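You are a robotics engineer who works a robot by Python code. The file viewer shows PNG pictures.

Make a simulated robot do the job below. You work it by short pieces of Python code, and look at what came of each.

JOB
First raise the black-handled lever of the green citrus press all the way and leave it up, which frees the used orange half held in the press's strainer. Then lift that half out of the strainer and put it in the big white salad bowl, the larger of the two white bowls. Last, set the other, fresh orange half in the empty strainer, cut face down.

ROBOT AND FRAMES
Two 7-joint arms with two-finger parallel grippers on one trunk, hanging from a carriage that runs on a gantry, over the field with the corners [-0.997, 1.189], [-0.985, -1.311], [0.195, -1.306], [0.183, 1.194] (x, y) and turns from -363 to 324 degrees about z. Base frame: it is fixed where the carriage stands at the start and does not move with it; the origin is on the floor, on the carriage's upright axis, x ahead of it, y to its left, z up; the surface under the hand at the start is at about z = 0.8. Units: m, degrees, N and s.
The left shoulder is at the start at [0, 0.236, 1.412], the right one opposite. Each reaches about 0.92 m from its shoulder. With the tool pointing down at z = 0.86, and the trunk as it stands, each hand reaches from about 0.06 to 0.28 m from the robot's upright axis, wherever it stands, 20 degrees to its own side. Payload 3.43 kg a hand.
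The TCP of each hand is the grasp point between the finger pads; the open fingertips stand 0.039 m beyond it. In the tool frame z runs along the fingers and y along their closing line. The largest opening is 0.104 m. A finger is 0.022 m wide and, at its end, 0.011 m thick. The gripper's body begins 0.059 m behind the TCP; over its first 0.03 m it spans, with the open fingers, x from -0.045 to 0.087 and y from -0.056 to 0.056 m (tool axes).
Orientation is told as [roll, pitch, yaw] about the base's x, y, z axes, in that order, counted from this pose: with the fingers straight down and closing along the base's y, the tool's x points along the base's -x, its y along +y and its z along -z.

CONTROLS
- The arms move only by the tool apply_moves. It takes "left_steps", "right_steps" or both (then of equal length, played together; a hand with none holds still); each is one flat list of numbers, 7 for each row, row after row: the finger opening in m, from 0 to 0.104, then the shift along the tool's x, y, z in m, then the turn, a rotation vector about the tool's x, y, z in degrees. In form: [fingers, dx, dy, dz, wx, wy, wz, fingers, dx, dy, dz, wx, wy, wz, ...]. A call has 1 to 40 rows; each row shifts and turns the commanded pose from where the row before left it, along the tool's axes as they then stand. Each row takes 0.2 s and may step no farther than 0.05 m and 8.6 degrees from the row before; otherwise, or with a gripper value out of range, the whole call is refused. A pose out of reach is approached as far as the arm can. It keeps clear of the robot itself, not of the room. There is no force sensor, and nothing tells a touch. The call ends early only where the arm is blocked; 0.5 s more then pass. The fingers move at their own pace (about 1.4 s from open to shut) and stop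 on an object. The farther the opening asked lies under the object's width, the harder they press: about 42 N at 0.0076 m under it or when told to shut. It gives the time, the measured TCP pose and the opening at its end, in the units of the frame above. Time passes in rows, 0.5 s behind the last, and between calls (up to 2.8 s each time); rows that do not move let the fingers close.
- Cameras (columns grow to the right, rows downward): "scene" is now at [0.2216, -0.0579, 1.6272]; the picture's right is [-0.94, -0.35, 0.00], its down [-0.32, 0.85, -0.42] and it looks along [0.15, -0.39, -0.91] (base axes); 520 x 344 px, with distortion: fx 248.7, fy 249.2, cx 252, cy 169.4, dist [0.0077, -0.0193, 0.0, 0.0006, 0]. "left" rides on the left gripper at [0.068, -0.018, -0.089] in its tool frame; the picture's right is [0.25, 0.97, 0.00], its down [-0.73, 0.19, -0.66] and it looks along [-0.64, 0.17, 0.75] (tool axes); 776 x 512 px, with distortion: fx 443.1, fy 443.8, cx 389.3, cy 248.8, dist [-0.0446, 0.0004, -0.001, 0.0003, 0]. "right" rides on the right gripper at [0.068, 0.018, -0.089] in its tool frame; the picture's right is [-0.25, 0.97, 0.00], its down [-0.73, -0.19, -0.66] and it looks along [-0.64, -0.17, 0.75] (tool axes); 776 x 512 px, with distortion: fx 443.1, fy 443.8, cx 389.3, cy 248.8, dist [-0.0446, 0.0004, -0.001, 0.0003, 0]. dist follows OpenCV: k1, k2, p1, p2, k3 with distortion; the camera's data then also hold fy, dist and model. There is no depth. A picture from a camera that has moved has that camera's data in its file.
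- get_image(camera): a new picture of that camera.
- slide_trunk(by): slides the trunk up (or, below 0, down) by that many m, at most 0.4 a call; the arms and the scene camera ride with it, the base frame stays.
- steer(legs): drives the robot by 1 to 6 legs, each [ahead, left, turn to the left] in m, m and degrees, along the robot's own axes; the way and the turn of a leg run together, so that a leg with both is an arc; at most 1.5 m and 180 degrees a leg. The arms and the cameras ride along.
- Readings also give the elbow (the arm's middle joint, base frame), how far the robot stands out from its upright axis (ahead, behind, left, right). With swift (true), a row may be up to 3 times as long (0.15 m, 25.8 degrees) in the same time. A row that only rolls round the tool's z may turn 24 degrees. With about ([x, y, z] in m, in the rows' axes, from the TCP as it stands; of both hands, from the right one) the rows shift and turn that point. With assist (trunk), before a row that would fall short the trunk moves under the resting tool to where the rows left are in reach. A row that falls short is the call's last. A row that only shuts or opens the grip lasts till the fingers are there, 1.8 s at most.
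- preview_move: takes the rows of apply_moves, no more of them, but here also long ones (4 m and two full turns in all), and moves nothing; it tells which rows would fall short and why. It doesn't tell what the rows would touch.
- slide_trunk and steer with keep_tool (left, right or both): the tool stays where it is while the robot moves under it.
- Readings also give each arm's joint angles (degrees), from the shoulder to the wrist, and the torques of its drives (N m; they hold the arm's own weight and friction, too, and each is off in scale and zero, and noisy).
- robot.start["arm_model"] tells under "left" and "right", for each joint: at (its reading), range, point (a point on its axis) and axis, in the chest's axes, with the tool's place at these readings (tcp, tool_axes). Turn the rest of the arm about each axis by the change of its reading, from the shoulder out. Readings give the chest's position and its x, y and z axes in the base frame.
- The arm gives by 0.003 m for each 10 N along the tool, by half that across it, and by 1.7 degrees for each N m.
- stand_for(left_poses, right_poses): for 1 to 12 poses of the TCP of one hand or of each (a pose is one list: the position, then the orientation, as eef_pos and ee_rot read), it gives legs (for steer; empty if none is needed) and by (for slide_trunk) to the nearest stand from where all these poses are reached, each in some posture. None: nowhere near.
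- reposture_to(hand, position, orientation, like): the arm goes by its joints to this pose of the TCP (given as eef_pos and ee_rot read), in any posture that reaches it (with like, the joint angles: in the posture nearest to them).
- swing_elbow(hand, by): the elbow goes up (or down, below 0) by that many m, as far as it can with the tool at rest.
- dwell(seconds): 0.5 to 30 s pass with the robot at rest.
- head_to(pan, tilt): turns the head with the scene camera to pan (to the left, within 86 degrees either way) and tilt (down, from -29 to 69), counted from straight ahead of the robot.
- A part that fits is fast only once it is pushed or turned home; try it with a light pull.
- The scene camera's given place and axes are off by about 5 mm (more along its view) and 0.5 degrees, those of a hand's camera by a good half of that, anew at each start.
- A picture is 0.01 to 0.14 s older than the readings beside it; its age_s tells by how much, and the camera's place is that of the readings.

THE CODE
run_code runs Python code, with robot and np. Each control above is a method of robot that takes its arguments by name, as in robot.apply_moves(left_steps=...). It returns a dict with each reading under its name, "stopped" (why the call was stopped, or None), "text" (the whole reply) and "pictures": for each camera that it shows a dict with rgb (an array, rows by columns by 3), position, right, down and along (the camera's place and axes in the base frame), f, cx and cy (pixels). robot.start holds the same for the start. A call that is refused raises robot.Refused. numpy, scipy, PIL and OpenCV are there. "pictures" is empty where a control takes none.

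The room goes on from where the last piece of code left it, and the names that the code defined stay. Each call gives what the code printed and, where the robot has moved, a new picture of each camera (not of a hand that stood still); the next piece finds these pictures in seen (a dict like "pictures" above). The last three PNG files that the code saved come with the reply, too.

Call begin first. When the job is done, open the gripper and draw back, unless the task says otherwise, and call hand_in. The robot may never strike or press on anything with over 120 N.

Request:
begin()

```text
The code runs in /workdir/runs/start0.
time_s: 0.0
left_eef_pos: [0.3955, -0.0746, 1.0006]
left_ee_rot: [0.0, 0.0, -0.1]
left_width: 0.1042
left_joint angles: [-38.1, 3.5, 31.0, 72.8, 51.7, -136.9, 89.8]
left_joint torques: [-0.1, 22.12, 13.53, 9.71, 0.09, -0.17, -0.13]
left_elbow: [0.1068, 0.1515, 1.1395]
right_eef_pos: [0.4116, -0.468, 1.1505]
right_ee_rot: [0.1, 0.1, 0.0]
right_width: 0.104
right_joint angles: [29.4, -14.1, 79.1, 53.1, 105.8, 163.9, 76.4]
right_joint torques: [-0.74, 14.26, 16.08, 8.46, -0.06, -0.33, 0.11]
right_elbow: [0.108, -0.2947, 1.2212]
trunk travel left (down, up): [-0.425, 0.215]
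robot x, y, heading: [-0.0001, -0.0005, 0.1]
stands out: [0.468, 0.12, 0.335, 0.534]
chest position: [-0.0, 0.0001, 1.4113]
chest axes: [[1.0, 0.0, 0.0], [0.0, 1.0, 0.0], [0.0, 0.0, 1.0]]
head pan, tilt: [-69.5, 65.3]
at 0 s; pictures: scene, right, left
```

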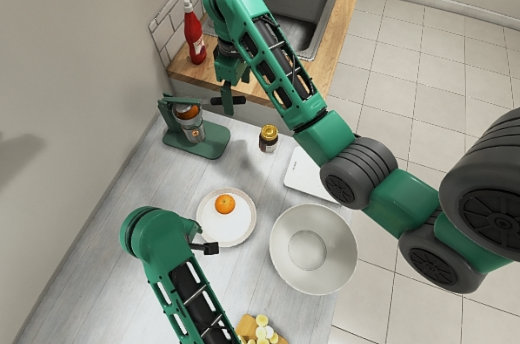

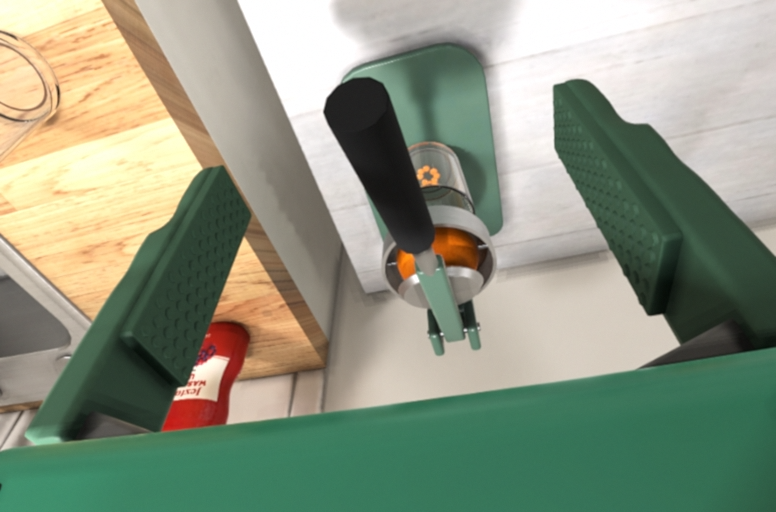

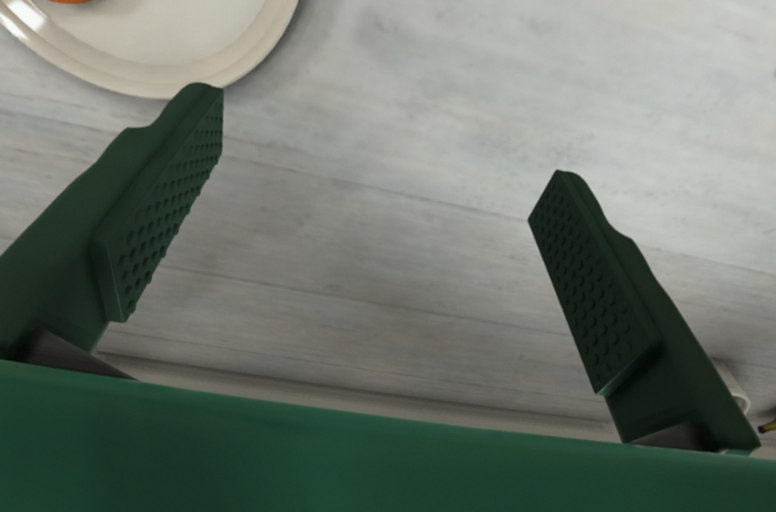

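```python
import numpy as np, cv2
from PIL import Image
print(robot.start.keys())
for k,v in robot.start['pictures'].items():
    print(k,{a:(b if a!='rgb' else b.shape) for a,b in v.items()})
print(robot.start['arm_model'])
def save(img,name,scale=1,box=None):
    im=Image.fromarray(img)
    if box: im=im.crop(box)
    im=im.resize((int(im.width*scale),int(im.height*scale)),Image.LANCZOS)
    im.save(name)
P0=robot.start['pictures']
save(P0['scene']['rgb'],'s.png',3)
save(P0['right']['rgb'],'r.png',3,(300,20,560,380))
```

```text
dict_keys(['stopped', 'text', 'time_s', 'left_eef_pos', 'left_ee_rot', 'left_width', 'left_joint angles', 'left_joint torques', 'left_elbow', 'right_eef_pos', 'right_ee_rot', 'right_width', 'right_joint angles', 'right_joint torques', 'right_elbow', 'trunk travel left (down, up)', 'robot x, y, heading', 'stands out', 'chest position', 'chest axes', 'head pan, tilt', 'pictures', 'arm_model'])
scene {'position': array([ 0.2216, -0.0579,  1.6272]), 'right': array([-0.9367, -0.3501,  0.    ]), 'down': array([-0.3181,  0.851 , -0.418 ]), 'along': array([ 0.1463, -0.3915, -0.9085]), 'f': 248.7, 'cx': 252.0, 'cy': 169.4, 'fy': 249.2, 'dist': array([ 0.0077, -0.0193,  0.    ,  0.0006,  0.    ]), 'model': 'radial', 'age_s': 0.039, 'rgb': (344, 520, 3)}
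right {'position': array([ 0.3424, -0.4496,  1.2389]), 'right': array([2.523e-01, 9.677e-01, 6.000e-04]), 'down': array([ 0.7287, -0.1904,  0.6577]), 'along': array([ 0.6366, -0.1655, -0.7532]), 'f': 443.1, 'cx': 389.3, 'cy': 248.8, 'fy': 443.8, 'dist': array([-0.0446,  0.0004, -0.001 ,  0.0003,  0.    ]), 'model': 'radial', 'age_s': 0.041, 'rgb': (512, 776, 3)}
left {'position': array([ 0.3268, -0.0921,  1.0906]), 'right': array([-2.523e-01,  9.676e-01, -6.000e-04]), 'down': array([0.7296, 0.1907, 0.6568]), 'along': array([ 0.6357,  0.1653, -0.754 ]), 'f': 443.1, 'cx': 389.3, 'cy': 248.8, 'fy': 443.8, 'dist': array([-0.0446,  0.0004, -0.001 ,  0.0003,  0.    ]), 'model': 'radial', 'age_s': 0.05, 'rgb': (512, 776, 3)}
{'left': {'at': [-38.09, 3.53, 30.98, 72.8, 51.72, -136.92, 89.8], 'range': [[-107.0, 107.0], [-66.0, 124.0], [-26.0, 95.0], [2.0, 147.0], [-164.0, 164.0], [-164.0, 164.0], [-172.0, 172.0]], 'point': [[0.0, 0.2359, 0.1028], [0.0, 0.2359, 0.0], [0.0078, 0.2298, -0.1614], [0.1043, 0.1542, -0.2734], [0.2036, 0.0763, -0.2733], [0.396, -0.0745, -0.1972], [0.396, -0.0745, -0.2672]], 'axis': [[0.0, 0.0, 1.0], [-0.6169, -0.787, 0.0], [-0.6169, -0.787, 0.0], [-0.6169, -0.787, 0.0], [-0.7514, 0.589, -0.2975], [-0.8659, -0.0029, 0.5002], [0.0, 0.0, 1.0]], 'slides': [False, False, False, False, False, False, False], 'tcp': [0.396, -0.0745, -0.4117], 'tool_axes': [[-1.0, 0.0002, 0.0], [0.0002, 1.0, 0.0], [0.0, 0.0, -1.0]]}, 'right': {'at': [29.39, -14.11, 79.07, 53.09, 105.83, 163.87, 76.45], 'range': [[-107.0, 107.0], [-66.0, 124.0], [-26.0, 95.0], [2.0, 147.0], [-164.0, 164.0], [-164.0, 164.0], [-172.0, 172.0]], 'point': [[0.0, -0.2359, 0.1028], [0.0, -0.2359, 0.0], [-0.0343, -0.2166, -0.1568], [0.1072, -0.2963, -0.1912], [0.2152, -0.3571, -0.1677], [0.4121, -0.468, -0.0472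], [0.4121, -0.468, -0.1172]], 'axis': [[0.0, 0.0, -1.0], [-0.4907, -0.8713, 0.0], [-0.4907, -0.8713, 0.0], [-0.4907, -0.8713, 0.0], [0.7689, -0.433, 0.4703], [0.8419, -0.203, -0.4999], [0.0003, 0.0, -1.0]], 'slides': [False, False, False, False, False, False, False], 'tcp': [0.4122, -0.468, -0.2617], 'tool_axes': [[-1.0, 0.0001, -0.0003], [0.0001, 1.0, 0.0], [0.0003, 0.0, -1.0]]}}
at 0 s; pictures: s.png, r.png
```

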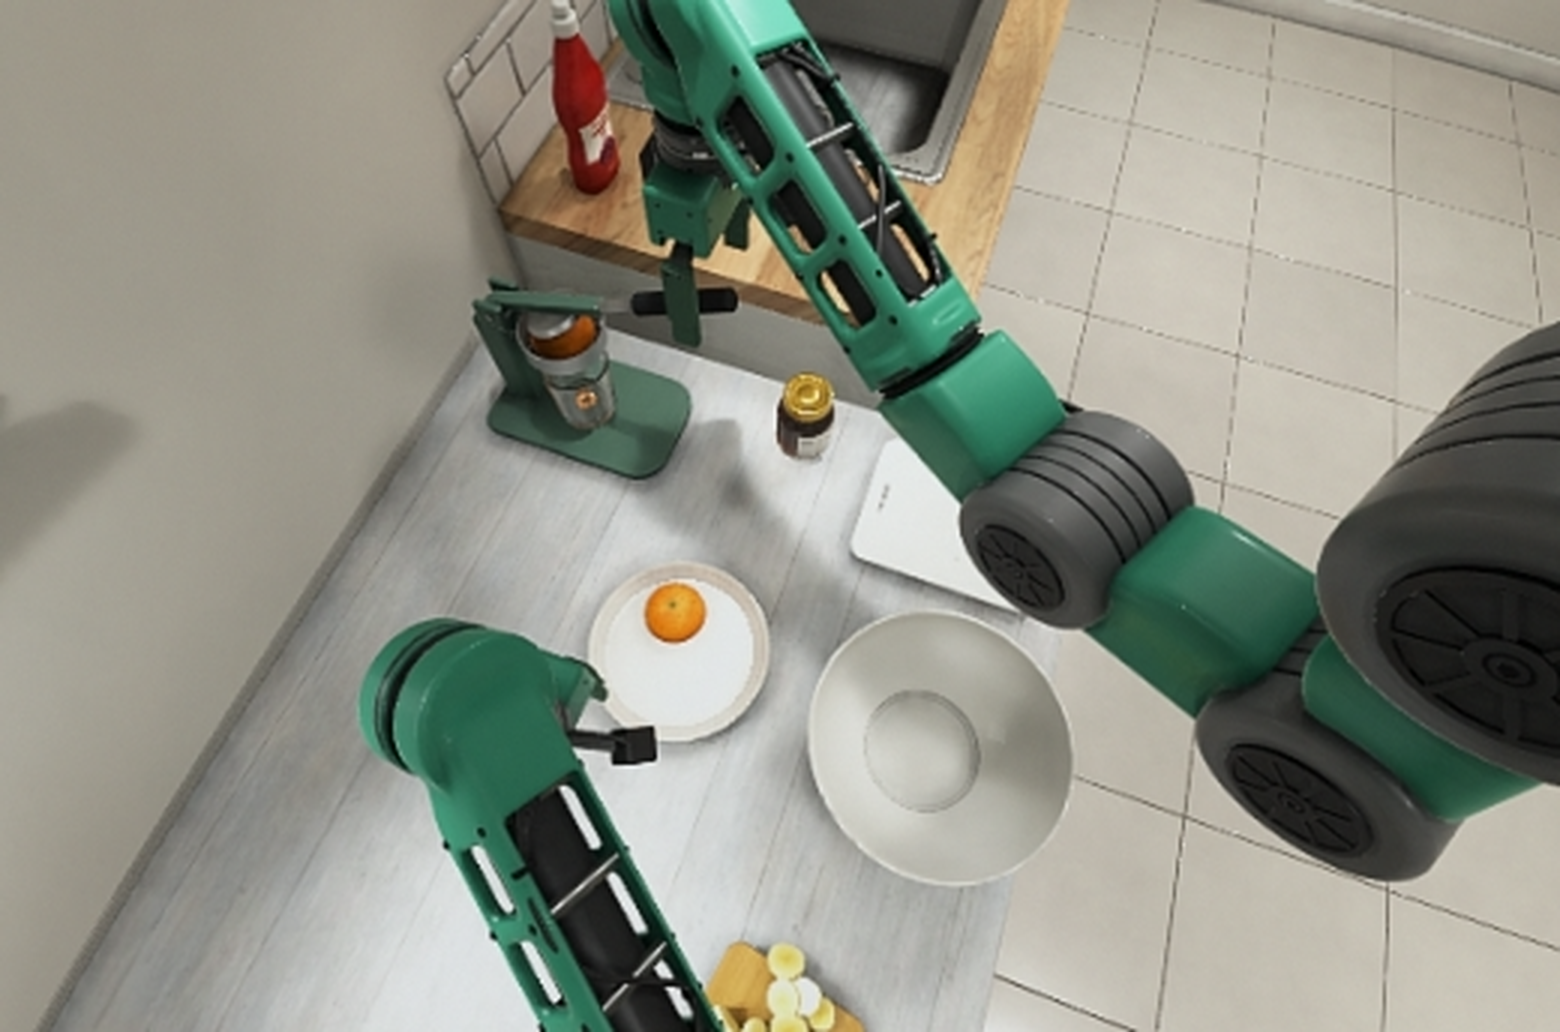

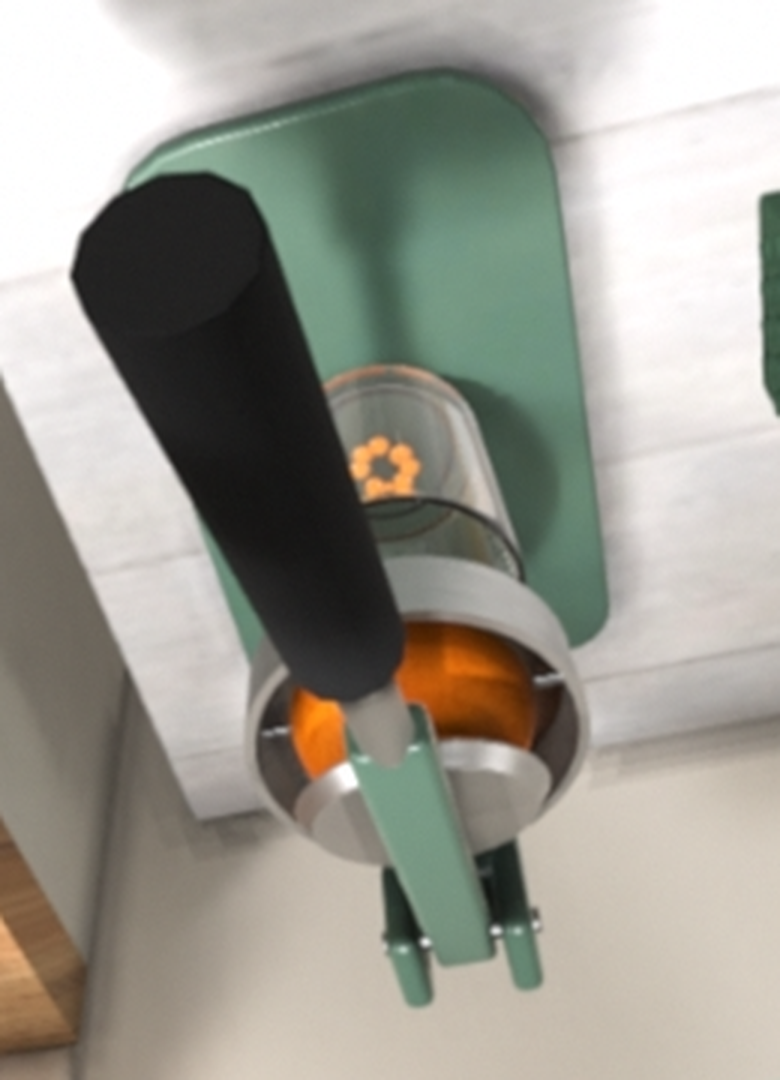

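```python
from scipy.spatial.transform import Rotation as Rot
np.set_printoptions(precision=4,suppress=True,linewidth=160)
def KD(c): return np.array([[c['f'],0,c['cx']],[0,c.get('fy',c['f']),c['cy']],[0,0,1.]]), np.array(c['dist'],float)
def Rc(c): return np.array([c['right'],c['down'],c['along']],float)
def ray(c,u,v):
    K,D=KD(c)
    p=cv2.undistortPointsIter(np.array([[[u,v]]],float),K,D,None,None,(3,50,1e-9))[0,0]
    d=Rc(c).T@np.array([p[0],p[1],1.]); return np.array(c['position'],float),d/np.linalg.norm(d)
def proj(c,P):
    K,D=KD(c); P=np.atleast_2d(P).astype(float)
    q=(P-c['position'])@Rc(c).T
    return cv2.projectPoints(q,np.zeros(3),np.zeros(3),K,D)[0][:,0]
def onz(c,u,v,z):
    o,d=ray(c,u,v); return o+d*(z-o[2])/d[2]
def tri(obs):
    A=np.zeros((3,3));b=np.zeros(3)
    for c,u,v in obs:
        o,d=ray(c,u,v);M=np.eye(3)-np.outer(d,d);A+=M;b+=M@o
    p=np.linalg.solve(A,b)
    return p,[round(float(np.linalg.norm(proj(c,p)[0]-[u,v])),1) for c,u,v in obs]
S=P0['scene'];R=P0['right']
def rr(x,y): return (R,300+x/3-1/3,20+y/3-1/3)
def ss(x,y): return (S,x/3-1/3,y/3-1/3)
print('handle end',tri([rr(168,255),ss(737,299)]))
print('handle start',tri([rr(355,660),ss(633,302)]))
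print('green end',tri([rr(387,730),ss(602,302)]))
print('hinge',tri([rr(462,932),ss(493,299)]))
print('strainer',tri([rr(420,725),ss(561,337)]))
print('drops',tri([rr(385,467),ss(587,399)]))
for n,(x,y) in dict(orange=(675,612),plate=(679,650),bowlbase=(922,750),jar=(806,445),b1=(640,477),b2=(690,400),b3=(488,420)).items():
    print(n,onz(*ss(x,y),0.8))
print('bowl rim',onz(*ss(941,748),0.9))
```

```text
handle end (array([ 0.3977, -0.4757,  1.0956]), [2.5, 0.3])
handle start (array([ 0.5073, -0.4757,  1.0433]), [3.0, 0.6])
green end (array([ 0.5441, -0.4759,  1.0262]), [4.2, 1.0])
hinge (array([ 0.6904, -0.4766,  0.9696]), [2.8, 0.9])
strainer (array([ 0.612 , -0.473 ,  0.9485]), [1.5, 0.4])
drops (array([ 0.6076, -0.4743,  0.8181]), [2.1, 0.6])
orange [ 0.3976 -0.26    0.8   ]
plate [ 0.3761 -0.221   0.8   ]
bowlbase [ 0.0924 -0.2125  0.8   ]
jar [ 0.3279 -0.5201  0.8   ]
b1 [ 0.5067 -0.4046  0.8   ]
b2 [ 0.4919 -0.5307  0.8   ]
b3 [ 0.7244 -0.4113  0.8   ]
bowl rim [ 0.0919 -0.2018  0.9   ]
at 0 s; pictures: none, as the robot has not moved
```

```python
for (x,y) in [(480,335),(60,1020),(1000,960),(1060,640),(870,405)]: print(onz(*ss(x,y),0.8))
ims=[];HP={}
for pan,tilt in [(-35,40),(0,55),(55,60)]:
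    r=robot.head_to(pan=pan,tilt=tilt)
    c=r['pictures'].get('scene') or robot.get_image(camera='scene')['pictures']['scene']
    HP[(pan,tilt)]=c
    save(c['rgb'],f'h{pan}.png',2.5)
print(r['text'])
```

```text
[ 0.801  -0.5268  0.8   ]
[0.7888 0.3168 0.8   ]
[-0.0282 -0.0523  0.8   ]
[-0.022  -0.3822  0.8   ]
[ 0.2691 -0.6057  0.8   ]
time_s: 4.5
left_eef_pos: [0.3955, -0.0746, 1.0006]
left_ee_rot: [0.0, 0.0, -0.1]
left_width: 0.1042
left_joint angles: [-38.1, 3.5, 31.0, 72.8, 51.7, -136.9, 89.8]
left_joint torques: [-0.16, 22.28, 13.5, 9.79, 0.08, -0.18, -0.14]
left_elbow: [0.1068, 0.1515, 1.1395]
right_eef_pos: [0.4116, -0.468, 1.1505]
right_ee_rot: [0.1, 0.1, 0.0]
right_width: 0.104
right_joint angles: [29.4, -14.1, 79.1, 53.1, 105.8, 163.9, 76.4]
right_joint torques: [-0.66, 14.5, 15.75, 8.7, -0.07, -0.27, 0.08]
right_elbow: [0.108, -0.2947, 1.2212]
trunk travel left (down, up): [-0.425, 0.215]
robot x, y, heading: [-0.0001, -0.0005, 0.1]
stands out: [0.468, 0.12, 0.335, 0.534]
chest position: [-0.0, 0.0001, 1.4113]
chest axes: [[1.0, 0.0, 0.0], [0.0, 1.0, 0.0], [0.0, 0.0, 1.0]]
head pan, tilt: [54.9, 60.0]
at 4 s; pictures: scene, h-35.png, h0.png, h55.png
```

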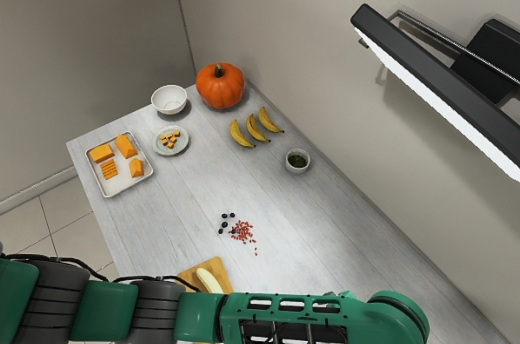

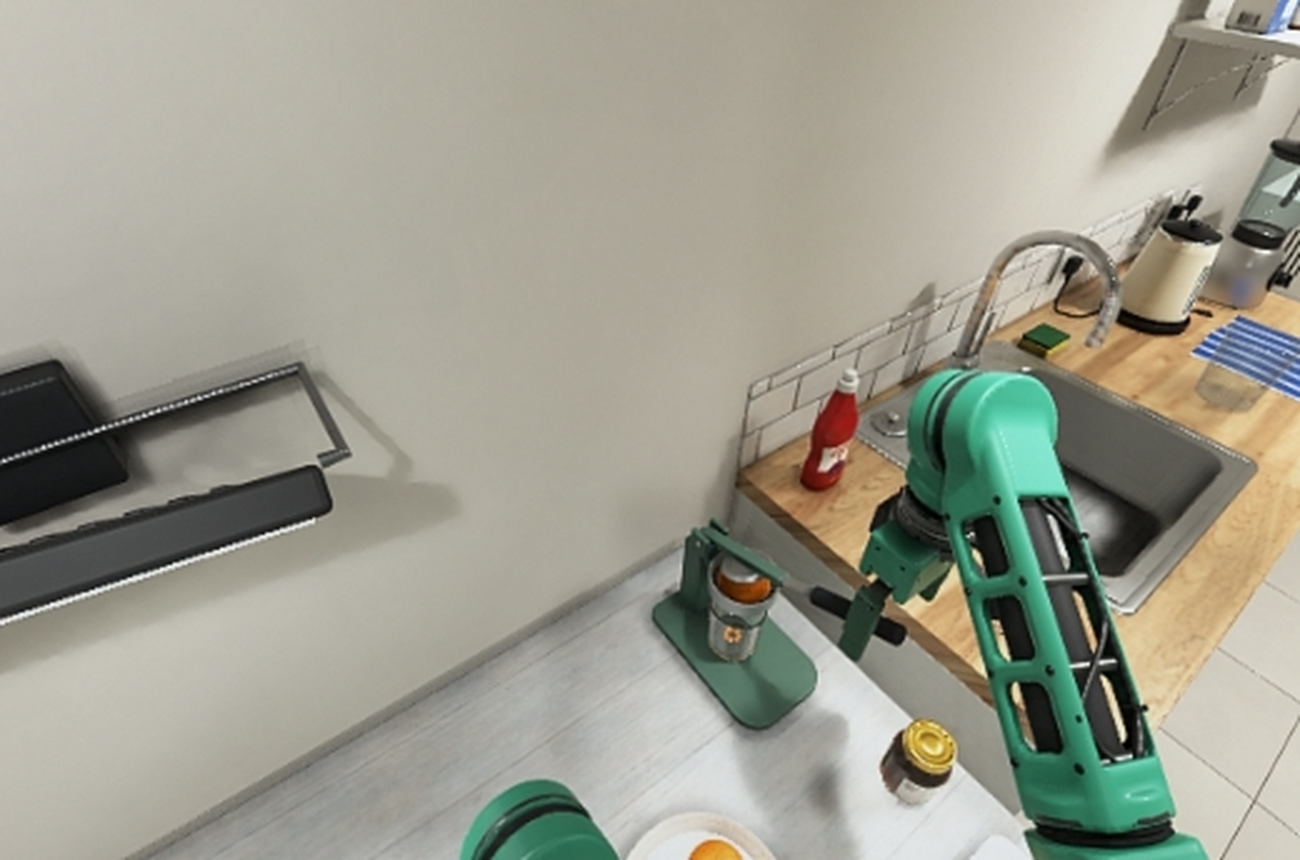

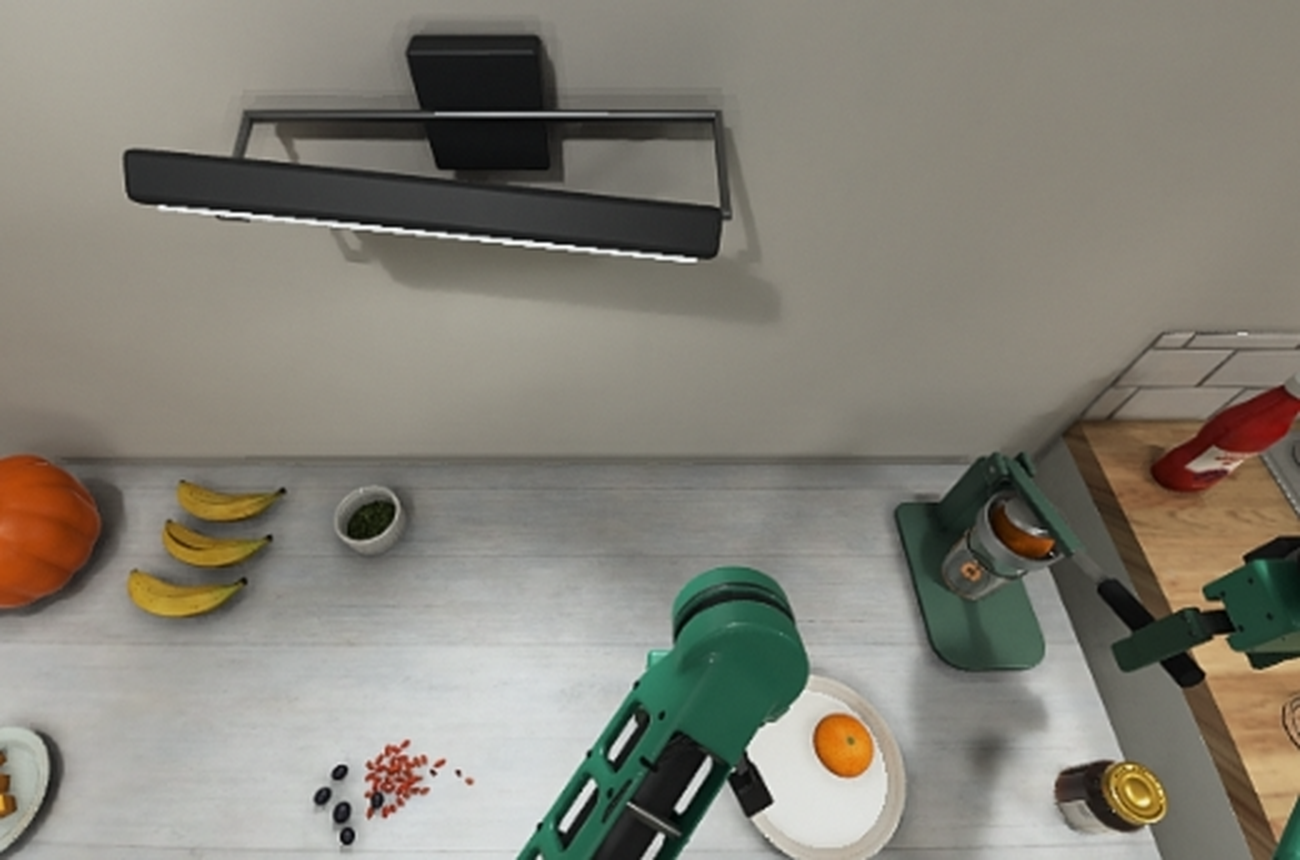

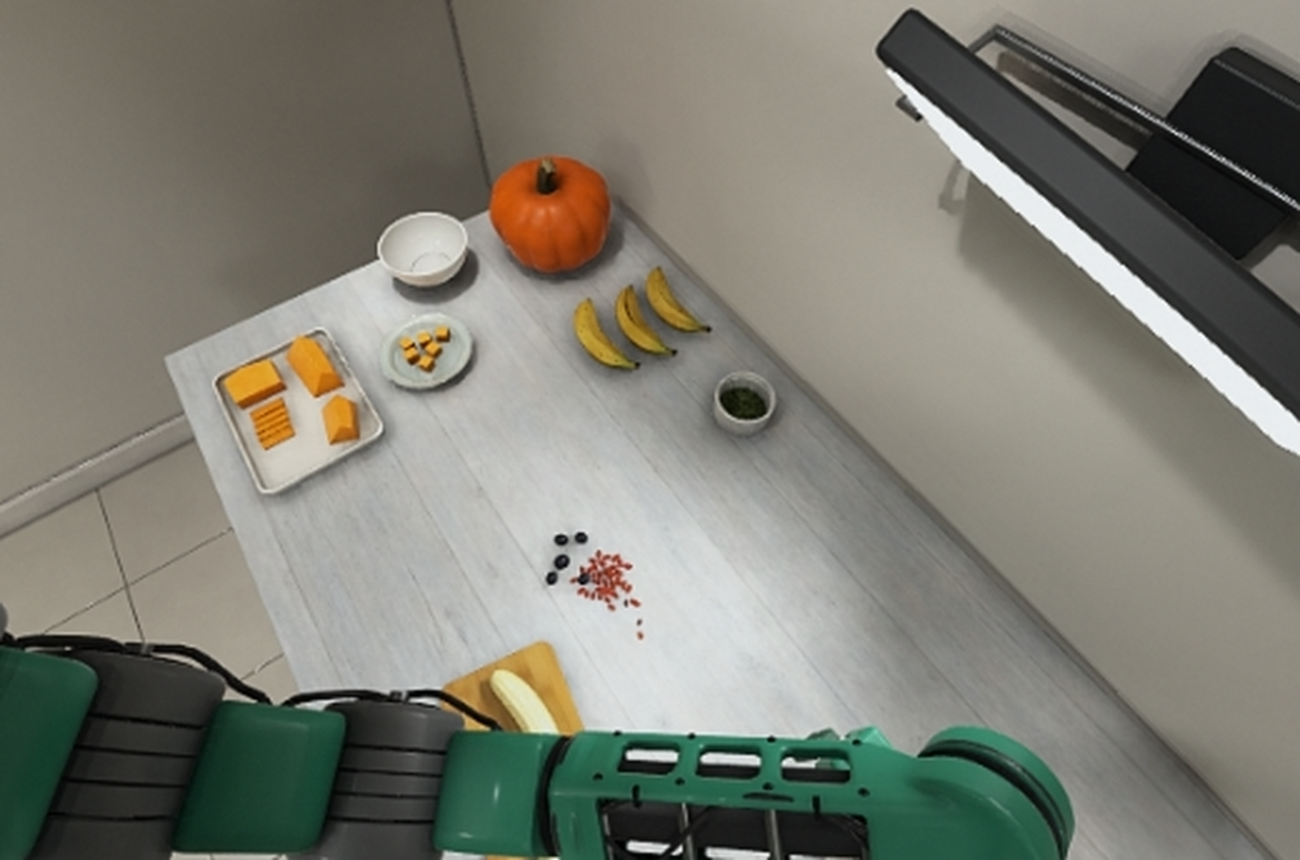

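```python
R0=np.diag([-1.,1,-1])
def RPY(r,p,y): return Rot.from_euler('xyz',[r,p,y],degrees=True).as_matrix()@R0
def toRPY(Rm): return Rot.from_matrix(Rm@R0.T).as_euler('xyz',degrees=True)
LAST=dict(r)
def upd(r):
    for k,v in r.items():
        if k!='pictures': LAST[k]=v
    return r
def pose(h): return np.array(LAST[h+'_eef_pos'],float),RPY(*LAST[h+'_ee_rot'])
W={'left':0.104,'right':0.104}
def rows_for(p,Rm,wps,w,step=0.03,ang=6):
    rows=[]
    for wp in wps:
        q,Q=np.array(wp[0],float),wp[1]
        if len(wp)>2: w=wp[2]
        rv=Rot.from_matrix(Rm.T@Q).as_rotvec()
        n=max(1,int(np.ceil(np.linalg.norm(q-p)/step-1e-6)),int(np.ceil(np.degrees(np.linalg.norm(rv))/ang-1e-6)))
        dp=(q-p)/n; dR=Rot.from_rotvec(rv/n).as_matrix()
        for i in range(n):
            rows.append([w,*(Rm.T@dp),*np.degrees(rv/n)]); Rm=Rm@dR
        p=q;Rm=Q
    return rows
def flat(rows): return [float(x) for r_ in rows for x in r_]
def st(h):
    print(h,'pos',LAST[h+'_eef_pos'],'rot',LAST[h+'_ee_rot'],'w',LAST[h+'_width'],'\n  q',LAST[h+'_joint angles'],'tau',LAST[h+'_joint torques'],'elbow',LAST[h+'_elbow'],'chest',LAST['chest position'],'stopped',LAST['stopped'])
def prev(h,wps,step=0.05,ang=8.5,start=None):
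    p,Rm=start or pose(h); rows=rows_for(p,Rm,wps,W[h],step,ang)
    if len(rows)>40: print('too many',len(rows)); return
    r=robot.preview_move(**{h+'_steps':flat(rows)}); print(len(rows),'rows:',r['text']); return r
def go(h,wps,step=0.03,ang=6,start=None,quiet=False,**kw):
    p,Rm=start or pose(h); rows=rows_for(p,Rm,wps,W[h],step,ang)
    for i in range(0,len(rows),40):
        r=upd(robot.apply_moves(**{h+'_steps':flat(rows[i:i+40])},**kw))
        W[h]=rows[i:i+40][-1][0]
        if r['stopped']: print(r['text']); break
    if not quiet: st(h)
    return r
def grip(h,w,n=1):
    W[h]=w
    r=upd(robot.apply_moves(**{h+'_steps':flat([[w,0,0,0,0,0,0]]*n)})); st(h); return r
def pic(cam): return robot.get_image(camera=cam)['pictures'][cam]
prev('left',[([0.55,-0.2,1.0],RPY(-30,0,0)@np.eye(3))])
prev('left',[([0.58,-0.22,1.02],RPY(0,-25,-80))])
prev('right',[([0.4116,-0.468,1.2],RPY(0,0,0)),([0.33,-0.476,1.17],RPY(0,-70,0))])
```

```text
4 rows: every row is in reach
10 rows: every row is in reach
10 rows: right hand would fall short: row 1, 7, 8, 9, 10 (row 1: joint 3, 6 at its end (1 is at the shoulder); short by 0.005 m and 0.0 degrees; another posture of the arm reaches the last pose; with assist the robot looks for a place from which the rows are in reach)
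at 4 s; pictures: scene
```

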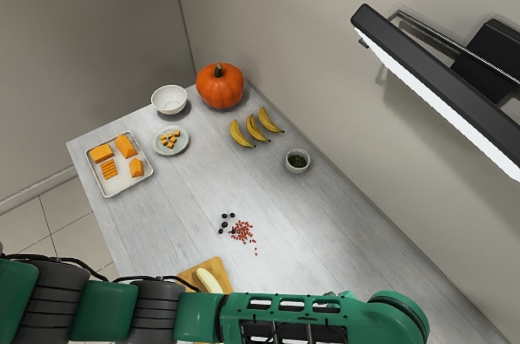

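```python
upd(robot.head_to(pan=-45,tilt=50))
r=go('left',[([0.58,-0.22,1.02],RPY(0,-35,-85))])
L1=pic('left'); S1=pic('scene')
save(L1['rgb'],'l.png',2)
```

```text
left pos [0.5805, -0.2191, 1.0189] rot [-0.2, -35.2, -85.1] w 0.1042 
  q [-30.3, 56.2, -1.7, 31.6, 53.5, -79.7, -39.5] tau [-0.31, 36.59, 15.6, 10.38, 0.54, 0.27, -0.08] elbow [0.2483, 0.092, 1.2596] chest [-0.0, 0.0002, 1.4113] stopped None
at 10 s; pictures: scene, left, l.png
```

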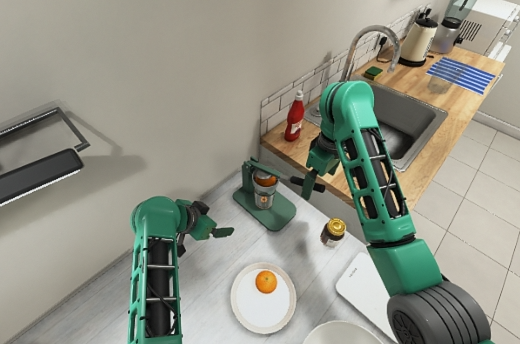

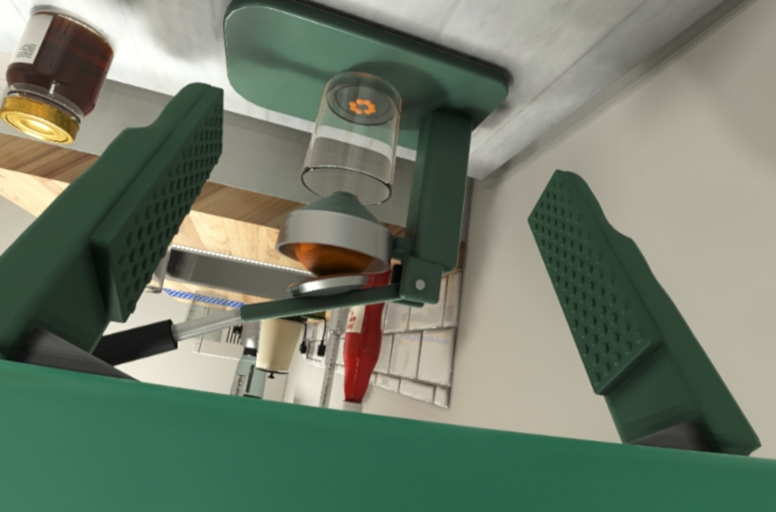

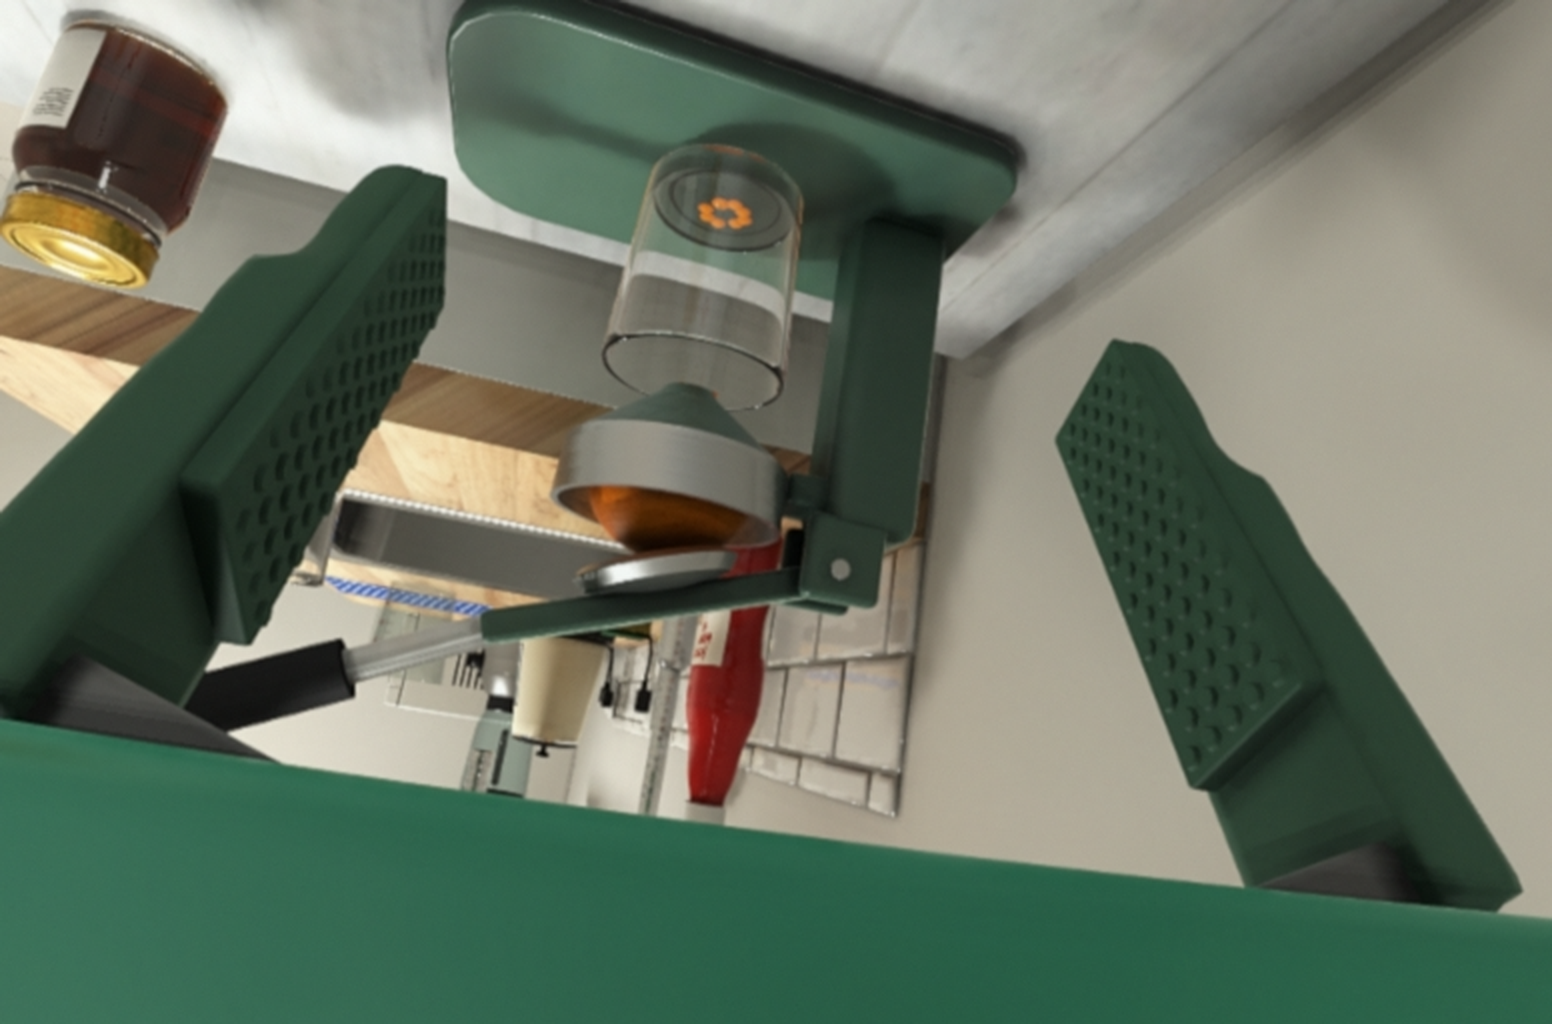

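```python
def crop(c,box,scale,name,flip=False,marks=None,grid=20):
    from PIL import ImageDraw
    im=Image.fromarray(c['rgb']).crop(box); im=im.resize((int(im.width*scale),int(im.height*scale)),Image.BICUBIC)
    d=ImageDraw.Draw(im)
    def T(u,v): return ((u+0.5-box[0])*scale,(v+0.5-box[1])*scale)
    if marks is not None:
        for u,v in proj(c,np.array(marks)):
            x,y=T(u,v); d.ellipse([x-2,y-2,x+2,y+2],fill=(0,80,255))
    if grid:
        for u in range((box[0]//grid+1)*grid,box[2],grid):
            x,_=T(u,0); d.line([x,0,x,8],fill=(255,0,0)); d.text((x+2,8),str(u),fill=(255,0,0))
        for v in range((box[1]//grid+1)*grid,box[3],grid):
            _,y=T(0,v); d.line([0,y,8,y],fill=(255,0,0)); d.text((10,y-5),str(v),fill=(255,0,0))
    if flip: im=im.rotate(180)
    im.save(name)
def ll(x,y): return (L1,x/2-.25,y/2-.25)
print('pin +y end',tri([ll(840,569),rr(538,922)]))
print('drops',tri([ll(725,213),rr(385,467),ss(587,399)]))
def ony(c,u,v,y):
    o,d=ray(c,u,v); return o+d*(y-o[1])/d[1]
for n,p in dict(hstart=(349,668),gend=(487,625),g2=(790,585),hmid=(215,702),strL=(553,495),strR=(783,520),orangetop=(660,560)).items():
    print(n,ony(*ll(*p),-0.475))
crop(L1,(260,170,460,340),7,'l.png')
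```

```text
pin +y end (array([ 0.6694, -0.4505,  0.9863]), [2.3, 2.1])
drops (array([ 0.6008, -0.4714,  0.8314]), [2.4, 3.6, 1.1])
hstart [ 0.4955 -0.475   1.0566]
gend [ 0.5402 -0.475   1.0324]
g2 [ 0.6578 -0.475   0.994 ]
hmid [ 0.4547 -0.475   1.0758]
strL [ 0.554  -0.475   0.9771]
strR [ 0.6504 -0.475   0.9669]
orangetop [ 0.6013 -0.475   0.9944]
at 10 s; pictures: l.png
```

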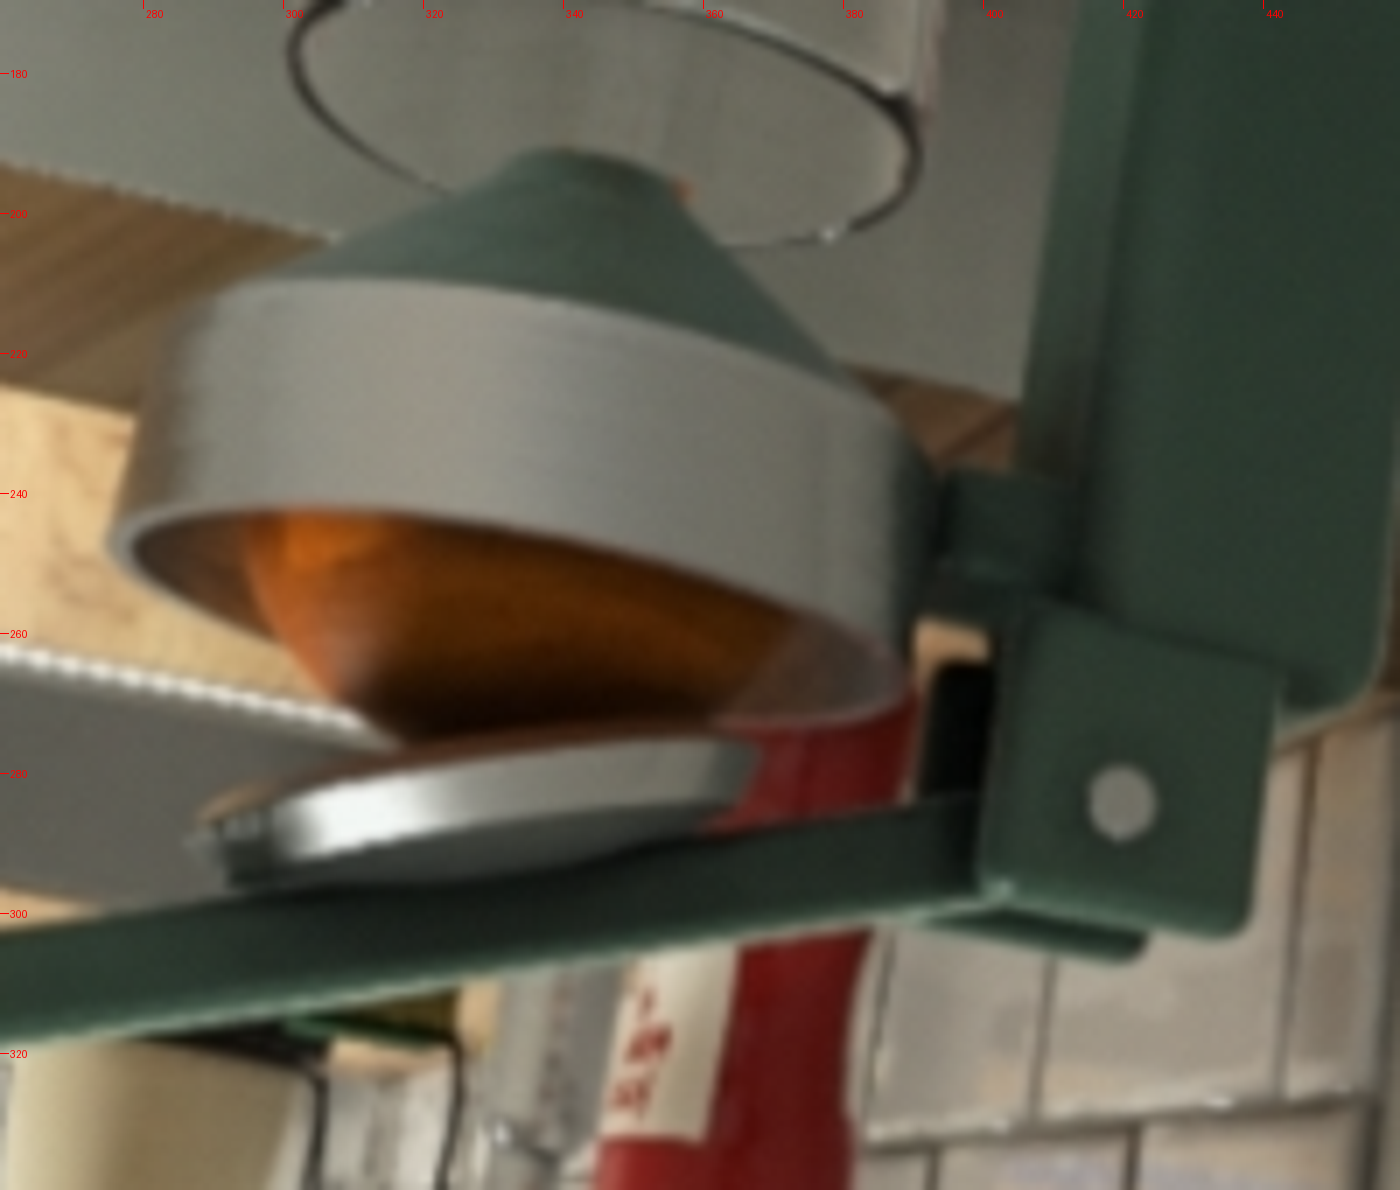

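```python
from scipy.optimize import least_squares
AM=robot.start['arm_model']
print('hstart',tri([ll(349,668),rr(355,660)]), 'gend',tri([ll(487,625),rr(387,730)]))
def fk(h,q,chest=None,yaw=0,full=False):
    m=AM[h]; Rm=np.eye(3); t=np.zeros(3); pts=[]
    for i in range(7):
        a=np.array(m['axis'][i]);p=np.array(m['point'][i])
        pts.append(Rm@p+t)
        Ri=Rot.from_rotvec(a/np.linalg.norm(a)*np.radians(q[i]-m['at'][i])).as_matrix()
        t=t+Rm@(p-Ri@p); Rm=Rm@Ri
    pts.append(Rm@np.array(m['tcp'])+t); T=Rm@np.array(m['tool_axes']).T
    chest=np.array(LAST['chest position'] if chest is None else chest); Z=Rot.from_euler('z',yaw,degrees=True).as_matrix()
    pts=np.array(pts)@Z.T+chest
    return (pts,Z@T) if full else (pts[-1],Z@T)
p,T=fk('left',LAST['left_joint angles']);print(p,toRPY(T))
def ik(h,p,T,q0,chest=None,yaw=0,wreg=1e-4):
    rg=np.array(AM[h]['range']); q0=np.clip(q0,rg[:,0]+2.01,rg[:,1]-2.01)
    def f(q):
        a,B=fk(h,q,chest,yaw)
        return np.r_[(a-p),0.3*Rot.from_matrix(B@T.T).as_rotvec(),wreg*np.radians(q-q0)*10]
    s=least_squares(f,q0,bounds=(rg[:,0]+2,rg[:,1]-2),max_nfev=60)
    return s.x,np.linalg.norm(s.fun[:6])
H=np.array([0.670,-0.473,0.986])
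def lev(a,r): a=np.radians(a); return H+r*np.array([-np.cos(a),0,np.sin(a)])
def sideR(a,phi=20,dn=0,sg=1):
    a=np.radians(a);phi=np.radians(phi);dn=np.radians(dn)
    z=np.array([np.sin(phi)*np.cos(dn),-np.cos(phi)*np.cos(dn),-np.sin(dn)])
    d=sg*np.array([-np.cos(a),0,np.sin(a)]); x=d-z*(d@z); x/=np.linalg.norm(x)
    return np.c_[x,np.cross(z,x),z]
rng=np.random.default_rng(0)
def search(h,poses,chest,yaw=0,n=10):
    rg=np.array(AM[h]['range']);out=[]
    for k in range(n):
        q=rng.uniform(rg[:,0],rg[:,1])*0.8;qs=[]
        for p,T in poses:
            q,e=ik(h,p,T,q,chest,yaw)
            if e>2e-3:break
            qs.append(q)
        else:
            qs=np.array(qs);mg=np.min(np.minimum(qs-rg[:,0],rg[:,1]-qs));out.append((mg,np.abs(np.diff(qs,axis=0)).max() if len(qs)>1 else 0,qs))
    out.sort(key=lambda x:-x[0]);return out
for h,ch in [('right',[0.08,0.0,1.41]),('right',[0.1,0.05,1.5]),('left',[0.12,-0.3,1.5])]:
    o=search(h,[(lev(a,0.24),sideR(a)) for a in [23,45,65,85,100,112]],ch)
    print(h,ch,len(o))
    for mg,j,qs in o[:3]: print('  ',round(mg),round(j),qs[0].round(),qs[-1].round())
```

```text
hstart (array([ 0.4953, -0.4733,  1.0561]), [0.9, 1.2]) gend (array([ 0.5388, -0.4742,  1.0311]), [2.6, 3.1])
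[ 0.5805 -0.2207  1.0196] [ -0.2352 -35.2125 -85.052 ]
right [0.08, 0.0, 1.41] 7
   34 36 [  7. -32.  21. 102.  70.  74. 133.] [ 3. 29. 24. 45. 71. 79. 39.]
   33 35 [  7. -33.  23. 102. -69. -74.  -5.] [  3.  29.  24.  44. -65. -79. -96.]
   32 35 [  7. -34.  24. 101. -69. -74.  -5.] [  3.  29.  25.  44. -65. -79. -96.]
right [0.1, 0.05, 1.5] 9
   24 37 [ 17. -19.  -2. 101. -81. -63.   5.] [  8.  35.   1.  52. -71. -73. -88.]
   20 38 [ 17. -21.   2.  99.  65.  63. 152.] [ 8. 33.  6. 49. 69. 73. 52.]
   20 38 [ 17. -21.   3.  98.  65.  63. 152.] [ 8. 33.  6. 49. 69. 73. 52.]
left [0.12, -0.3, 1.5] 5
   33 43 [-39. -19.  12.  87. 116. -38.  15.] [-20.  32.  17.  35. 111. -59. 119.]
   33 43 [-39. -19.  13.  86. 116. -38.  15.] [-20.  32.  17.  35. 111. -59. 119.]
   20 45 [-39. -10.  -6.  97. 114. -37.  17.] [-20.  39.  -1.  49. 109. -58. 122.]
at 10 s; pictures: none, as the robot has not moved
```

```python
H=np.array([0.670,-0.472,0.986])
r=go('left',[([0.48,0.02,0.93],RPY(0,-40,-85))])
upd(robot.slide_trunk(by=0.06)); st('right')
T=sideR(22); print(toRPY(T))
prev('right',[([0.40,-0.40,1.19],RPY(0,0,0)),([0.35,-0.39,1.17],T)])
print(robot.stand_for(right_poses=[[*lev(a,0.24),*toRPY(sideR(a))] for a in [22,60,90,112]])['text'])
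```

```text
left pos [0.4799, 0.0202, 0.9318] rot [0.3, -39.7, -85.0] w 0.1042 
  q [-9.5, 3.6, 13.9, 76.6, 69.6, -100.7, -45.1] tau [-0.01, 20.43, 12.4, 9.79, 0.8, 0.26, -0.07] elbow [0.0944, 0.2199, 1.1056] chest [0.0002, -0.0001, 1.4113] stopped None
right pos [0.4127, -0.4676, 1.2096] rot [0.1, 0.1, 0.0] w 0.104 
  q [29.4, -14.3, 79.9, 52.4, 106.1, 163.6, 76.7] tau [-0.8, 14.22, 15.56, 8.31, -0.18, -0.23, 0.1] elbow [0.1064, -0.2967, 1.2804] chest [0.0005, -0.0008, 1.4696] stopped None
[-90.      23.2656  20.    ]
14 rows: every row is in reach
solution.py:74: UserWarning: Gimbal lock detected. Setting third angle to zero since it is not possible to uniquely determine all angles.
legs: [[0.1855, -0.0009, 0.0]]
by: 0.0
at 14 s; pictures: scene, right, left
```

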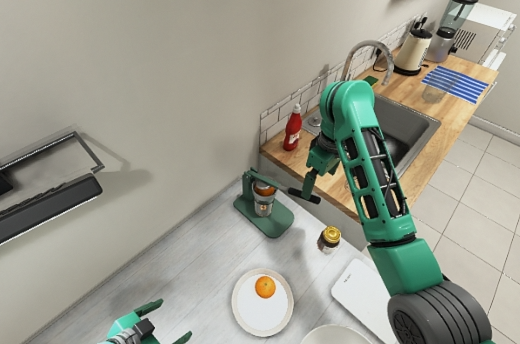

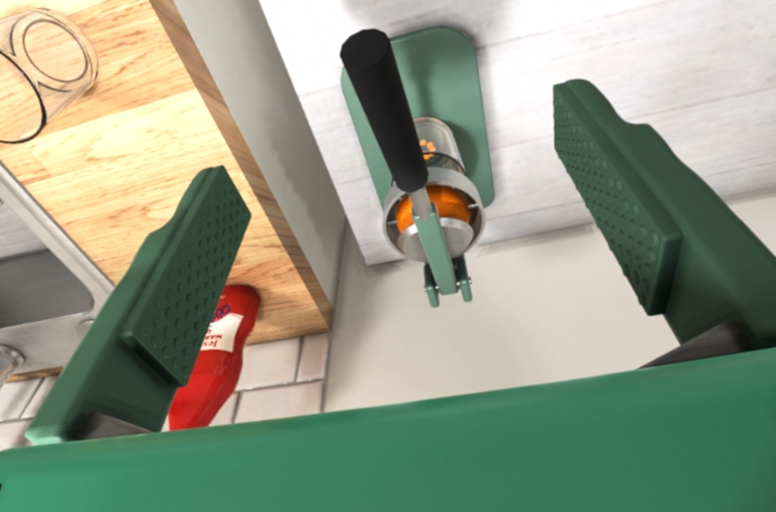

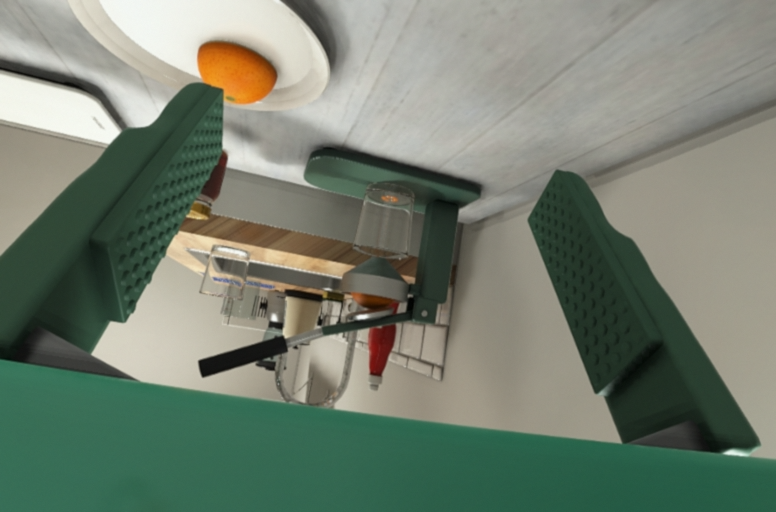

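```python
upd(robot.dwell(seconds=0.5))
L2=pic('left');R2=pic('right')
print('hend',tri([(L2,200.5,368),(R2,365,49),rr(168,255)]))
print('hstart',tri([(L2,286,344),ll(349,668),rr(355,660)]))
print('pin',tri([(L2,424.3,313.3),ll(840,569),rr(538,922),(R2,470.5,281.5)]))
crop(L2,(180,130,500,400),4,'l.png')
crop(R2,(330,10,510,320),4,'r.png')
r=go('right',[([0.40,-0.39,1.2],RPY(0,0,0)),([0.35,-0.38,1.17],sideR(22))],ang=5)
```

```text
hend (array([ 0.3965, -0.4746,  1.1035]), [1.2, 1.7, 3.0])
hstart (array([ 0.4952, -0.4731,  1.0575]), [1.5, 1.6, 2.7])
pin (array([ 0.6692, -0.4506,  0.9871]), [2.4, 1.8, 2.6, 2.4])
right pos [0.3475, -0.3811, 1.1707] rot [-90.1, 23.3, 20.1] w 0.104 
  q [-11.7, -53.0, 51.2, 91.0, 60.0, 97.8, 127.7] tau [-0.65, 3.46, 10.41, 9.61, -1.34, -0.93, 0.1] elbow [-0.0934, -0.2562, 1.2128] chest [-0.0001, 0.0006, 1.4722] stopped None
at 20 s; pictures: scene, right, l.png, r.png
```

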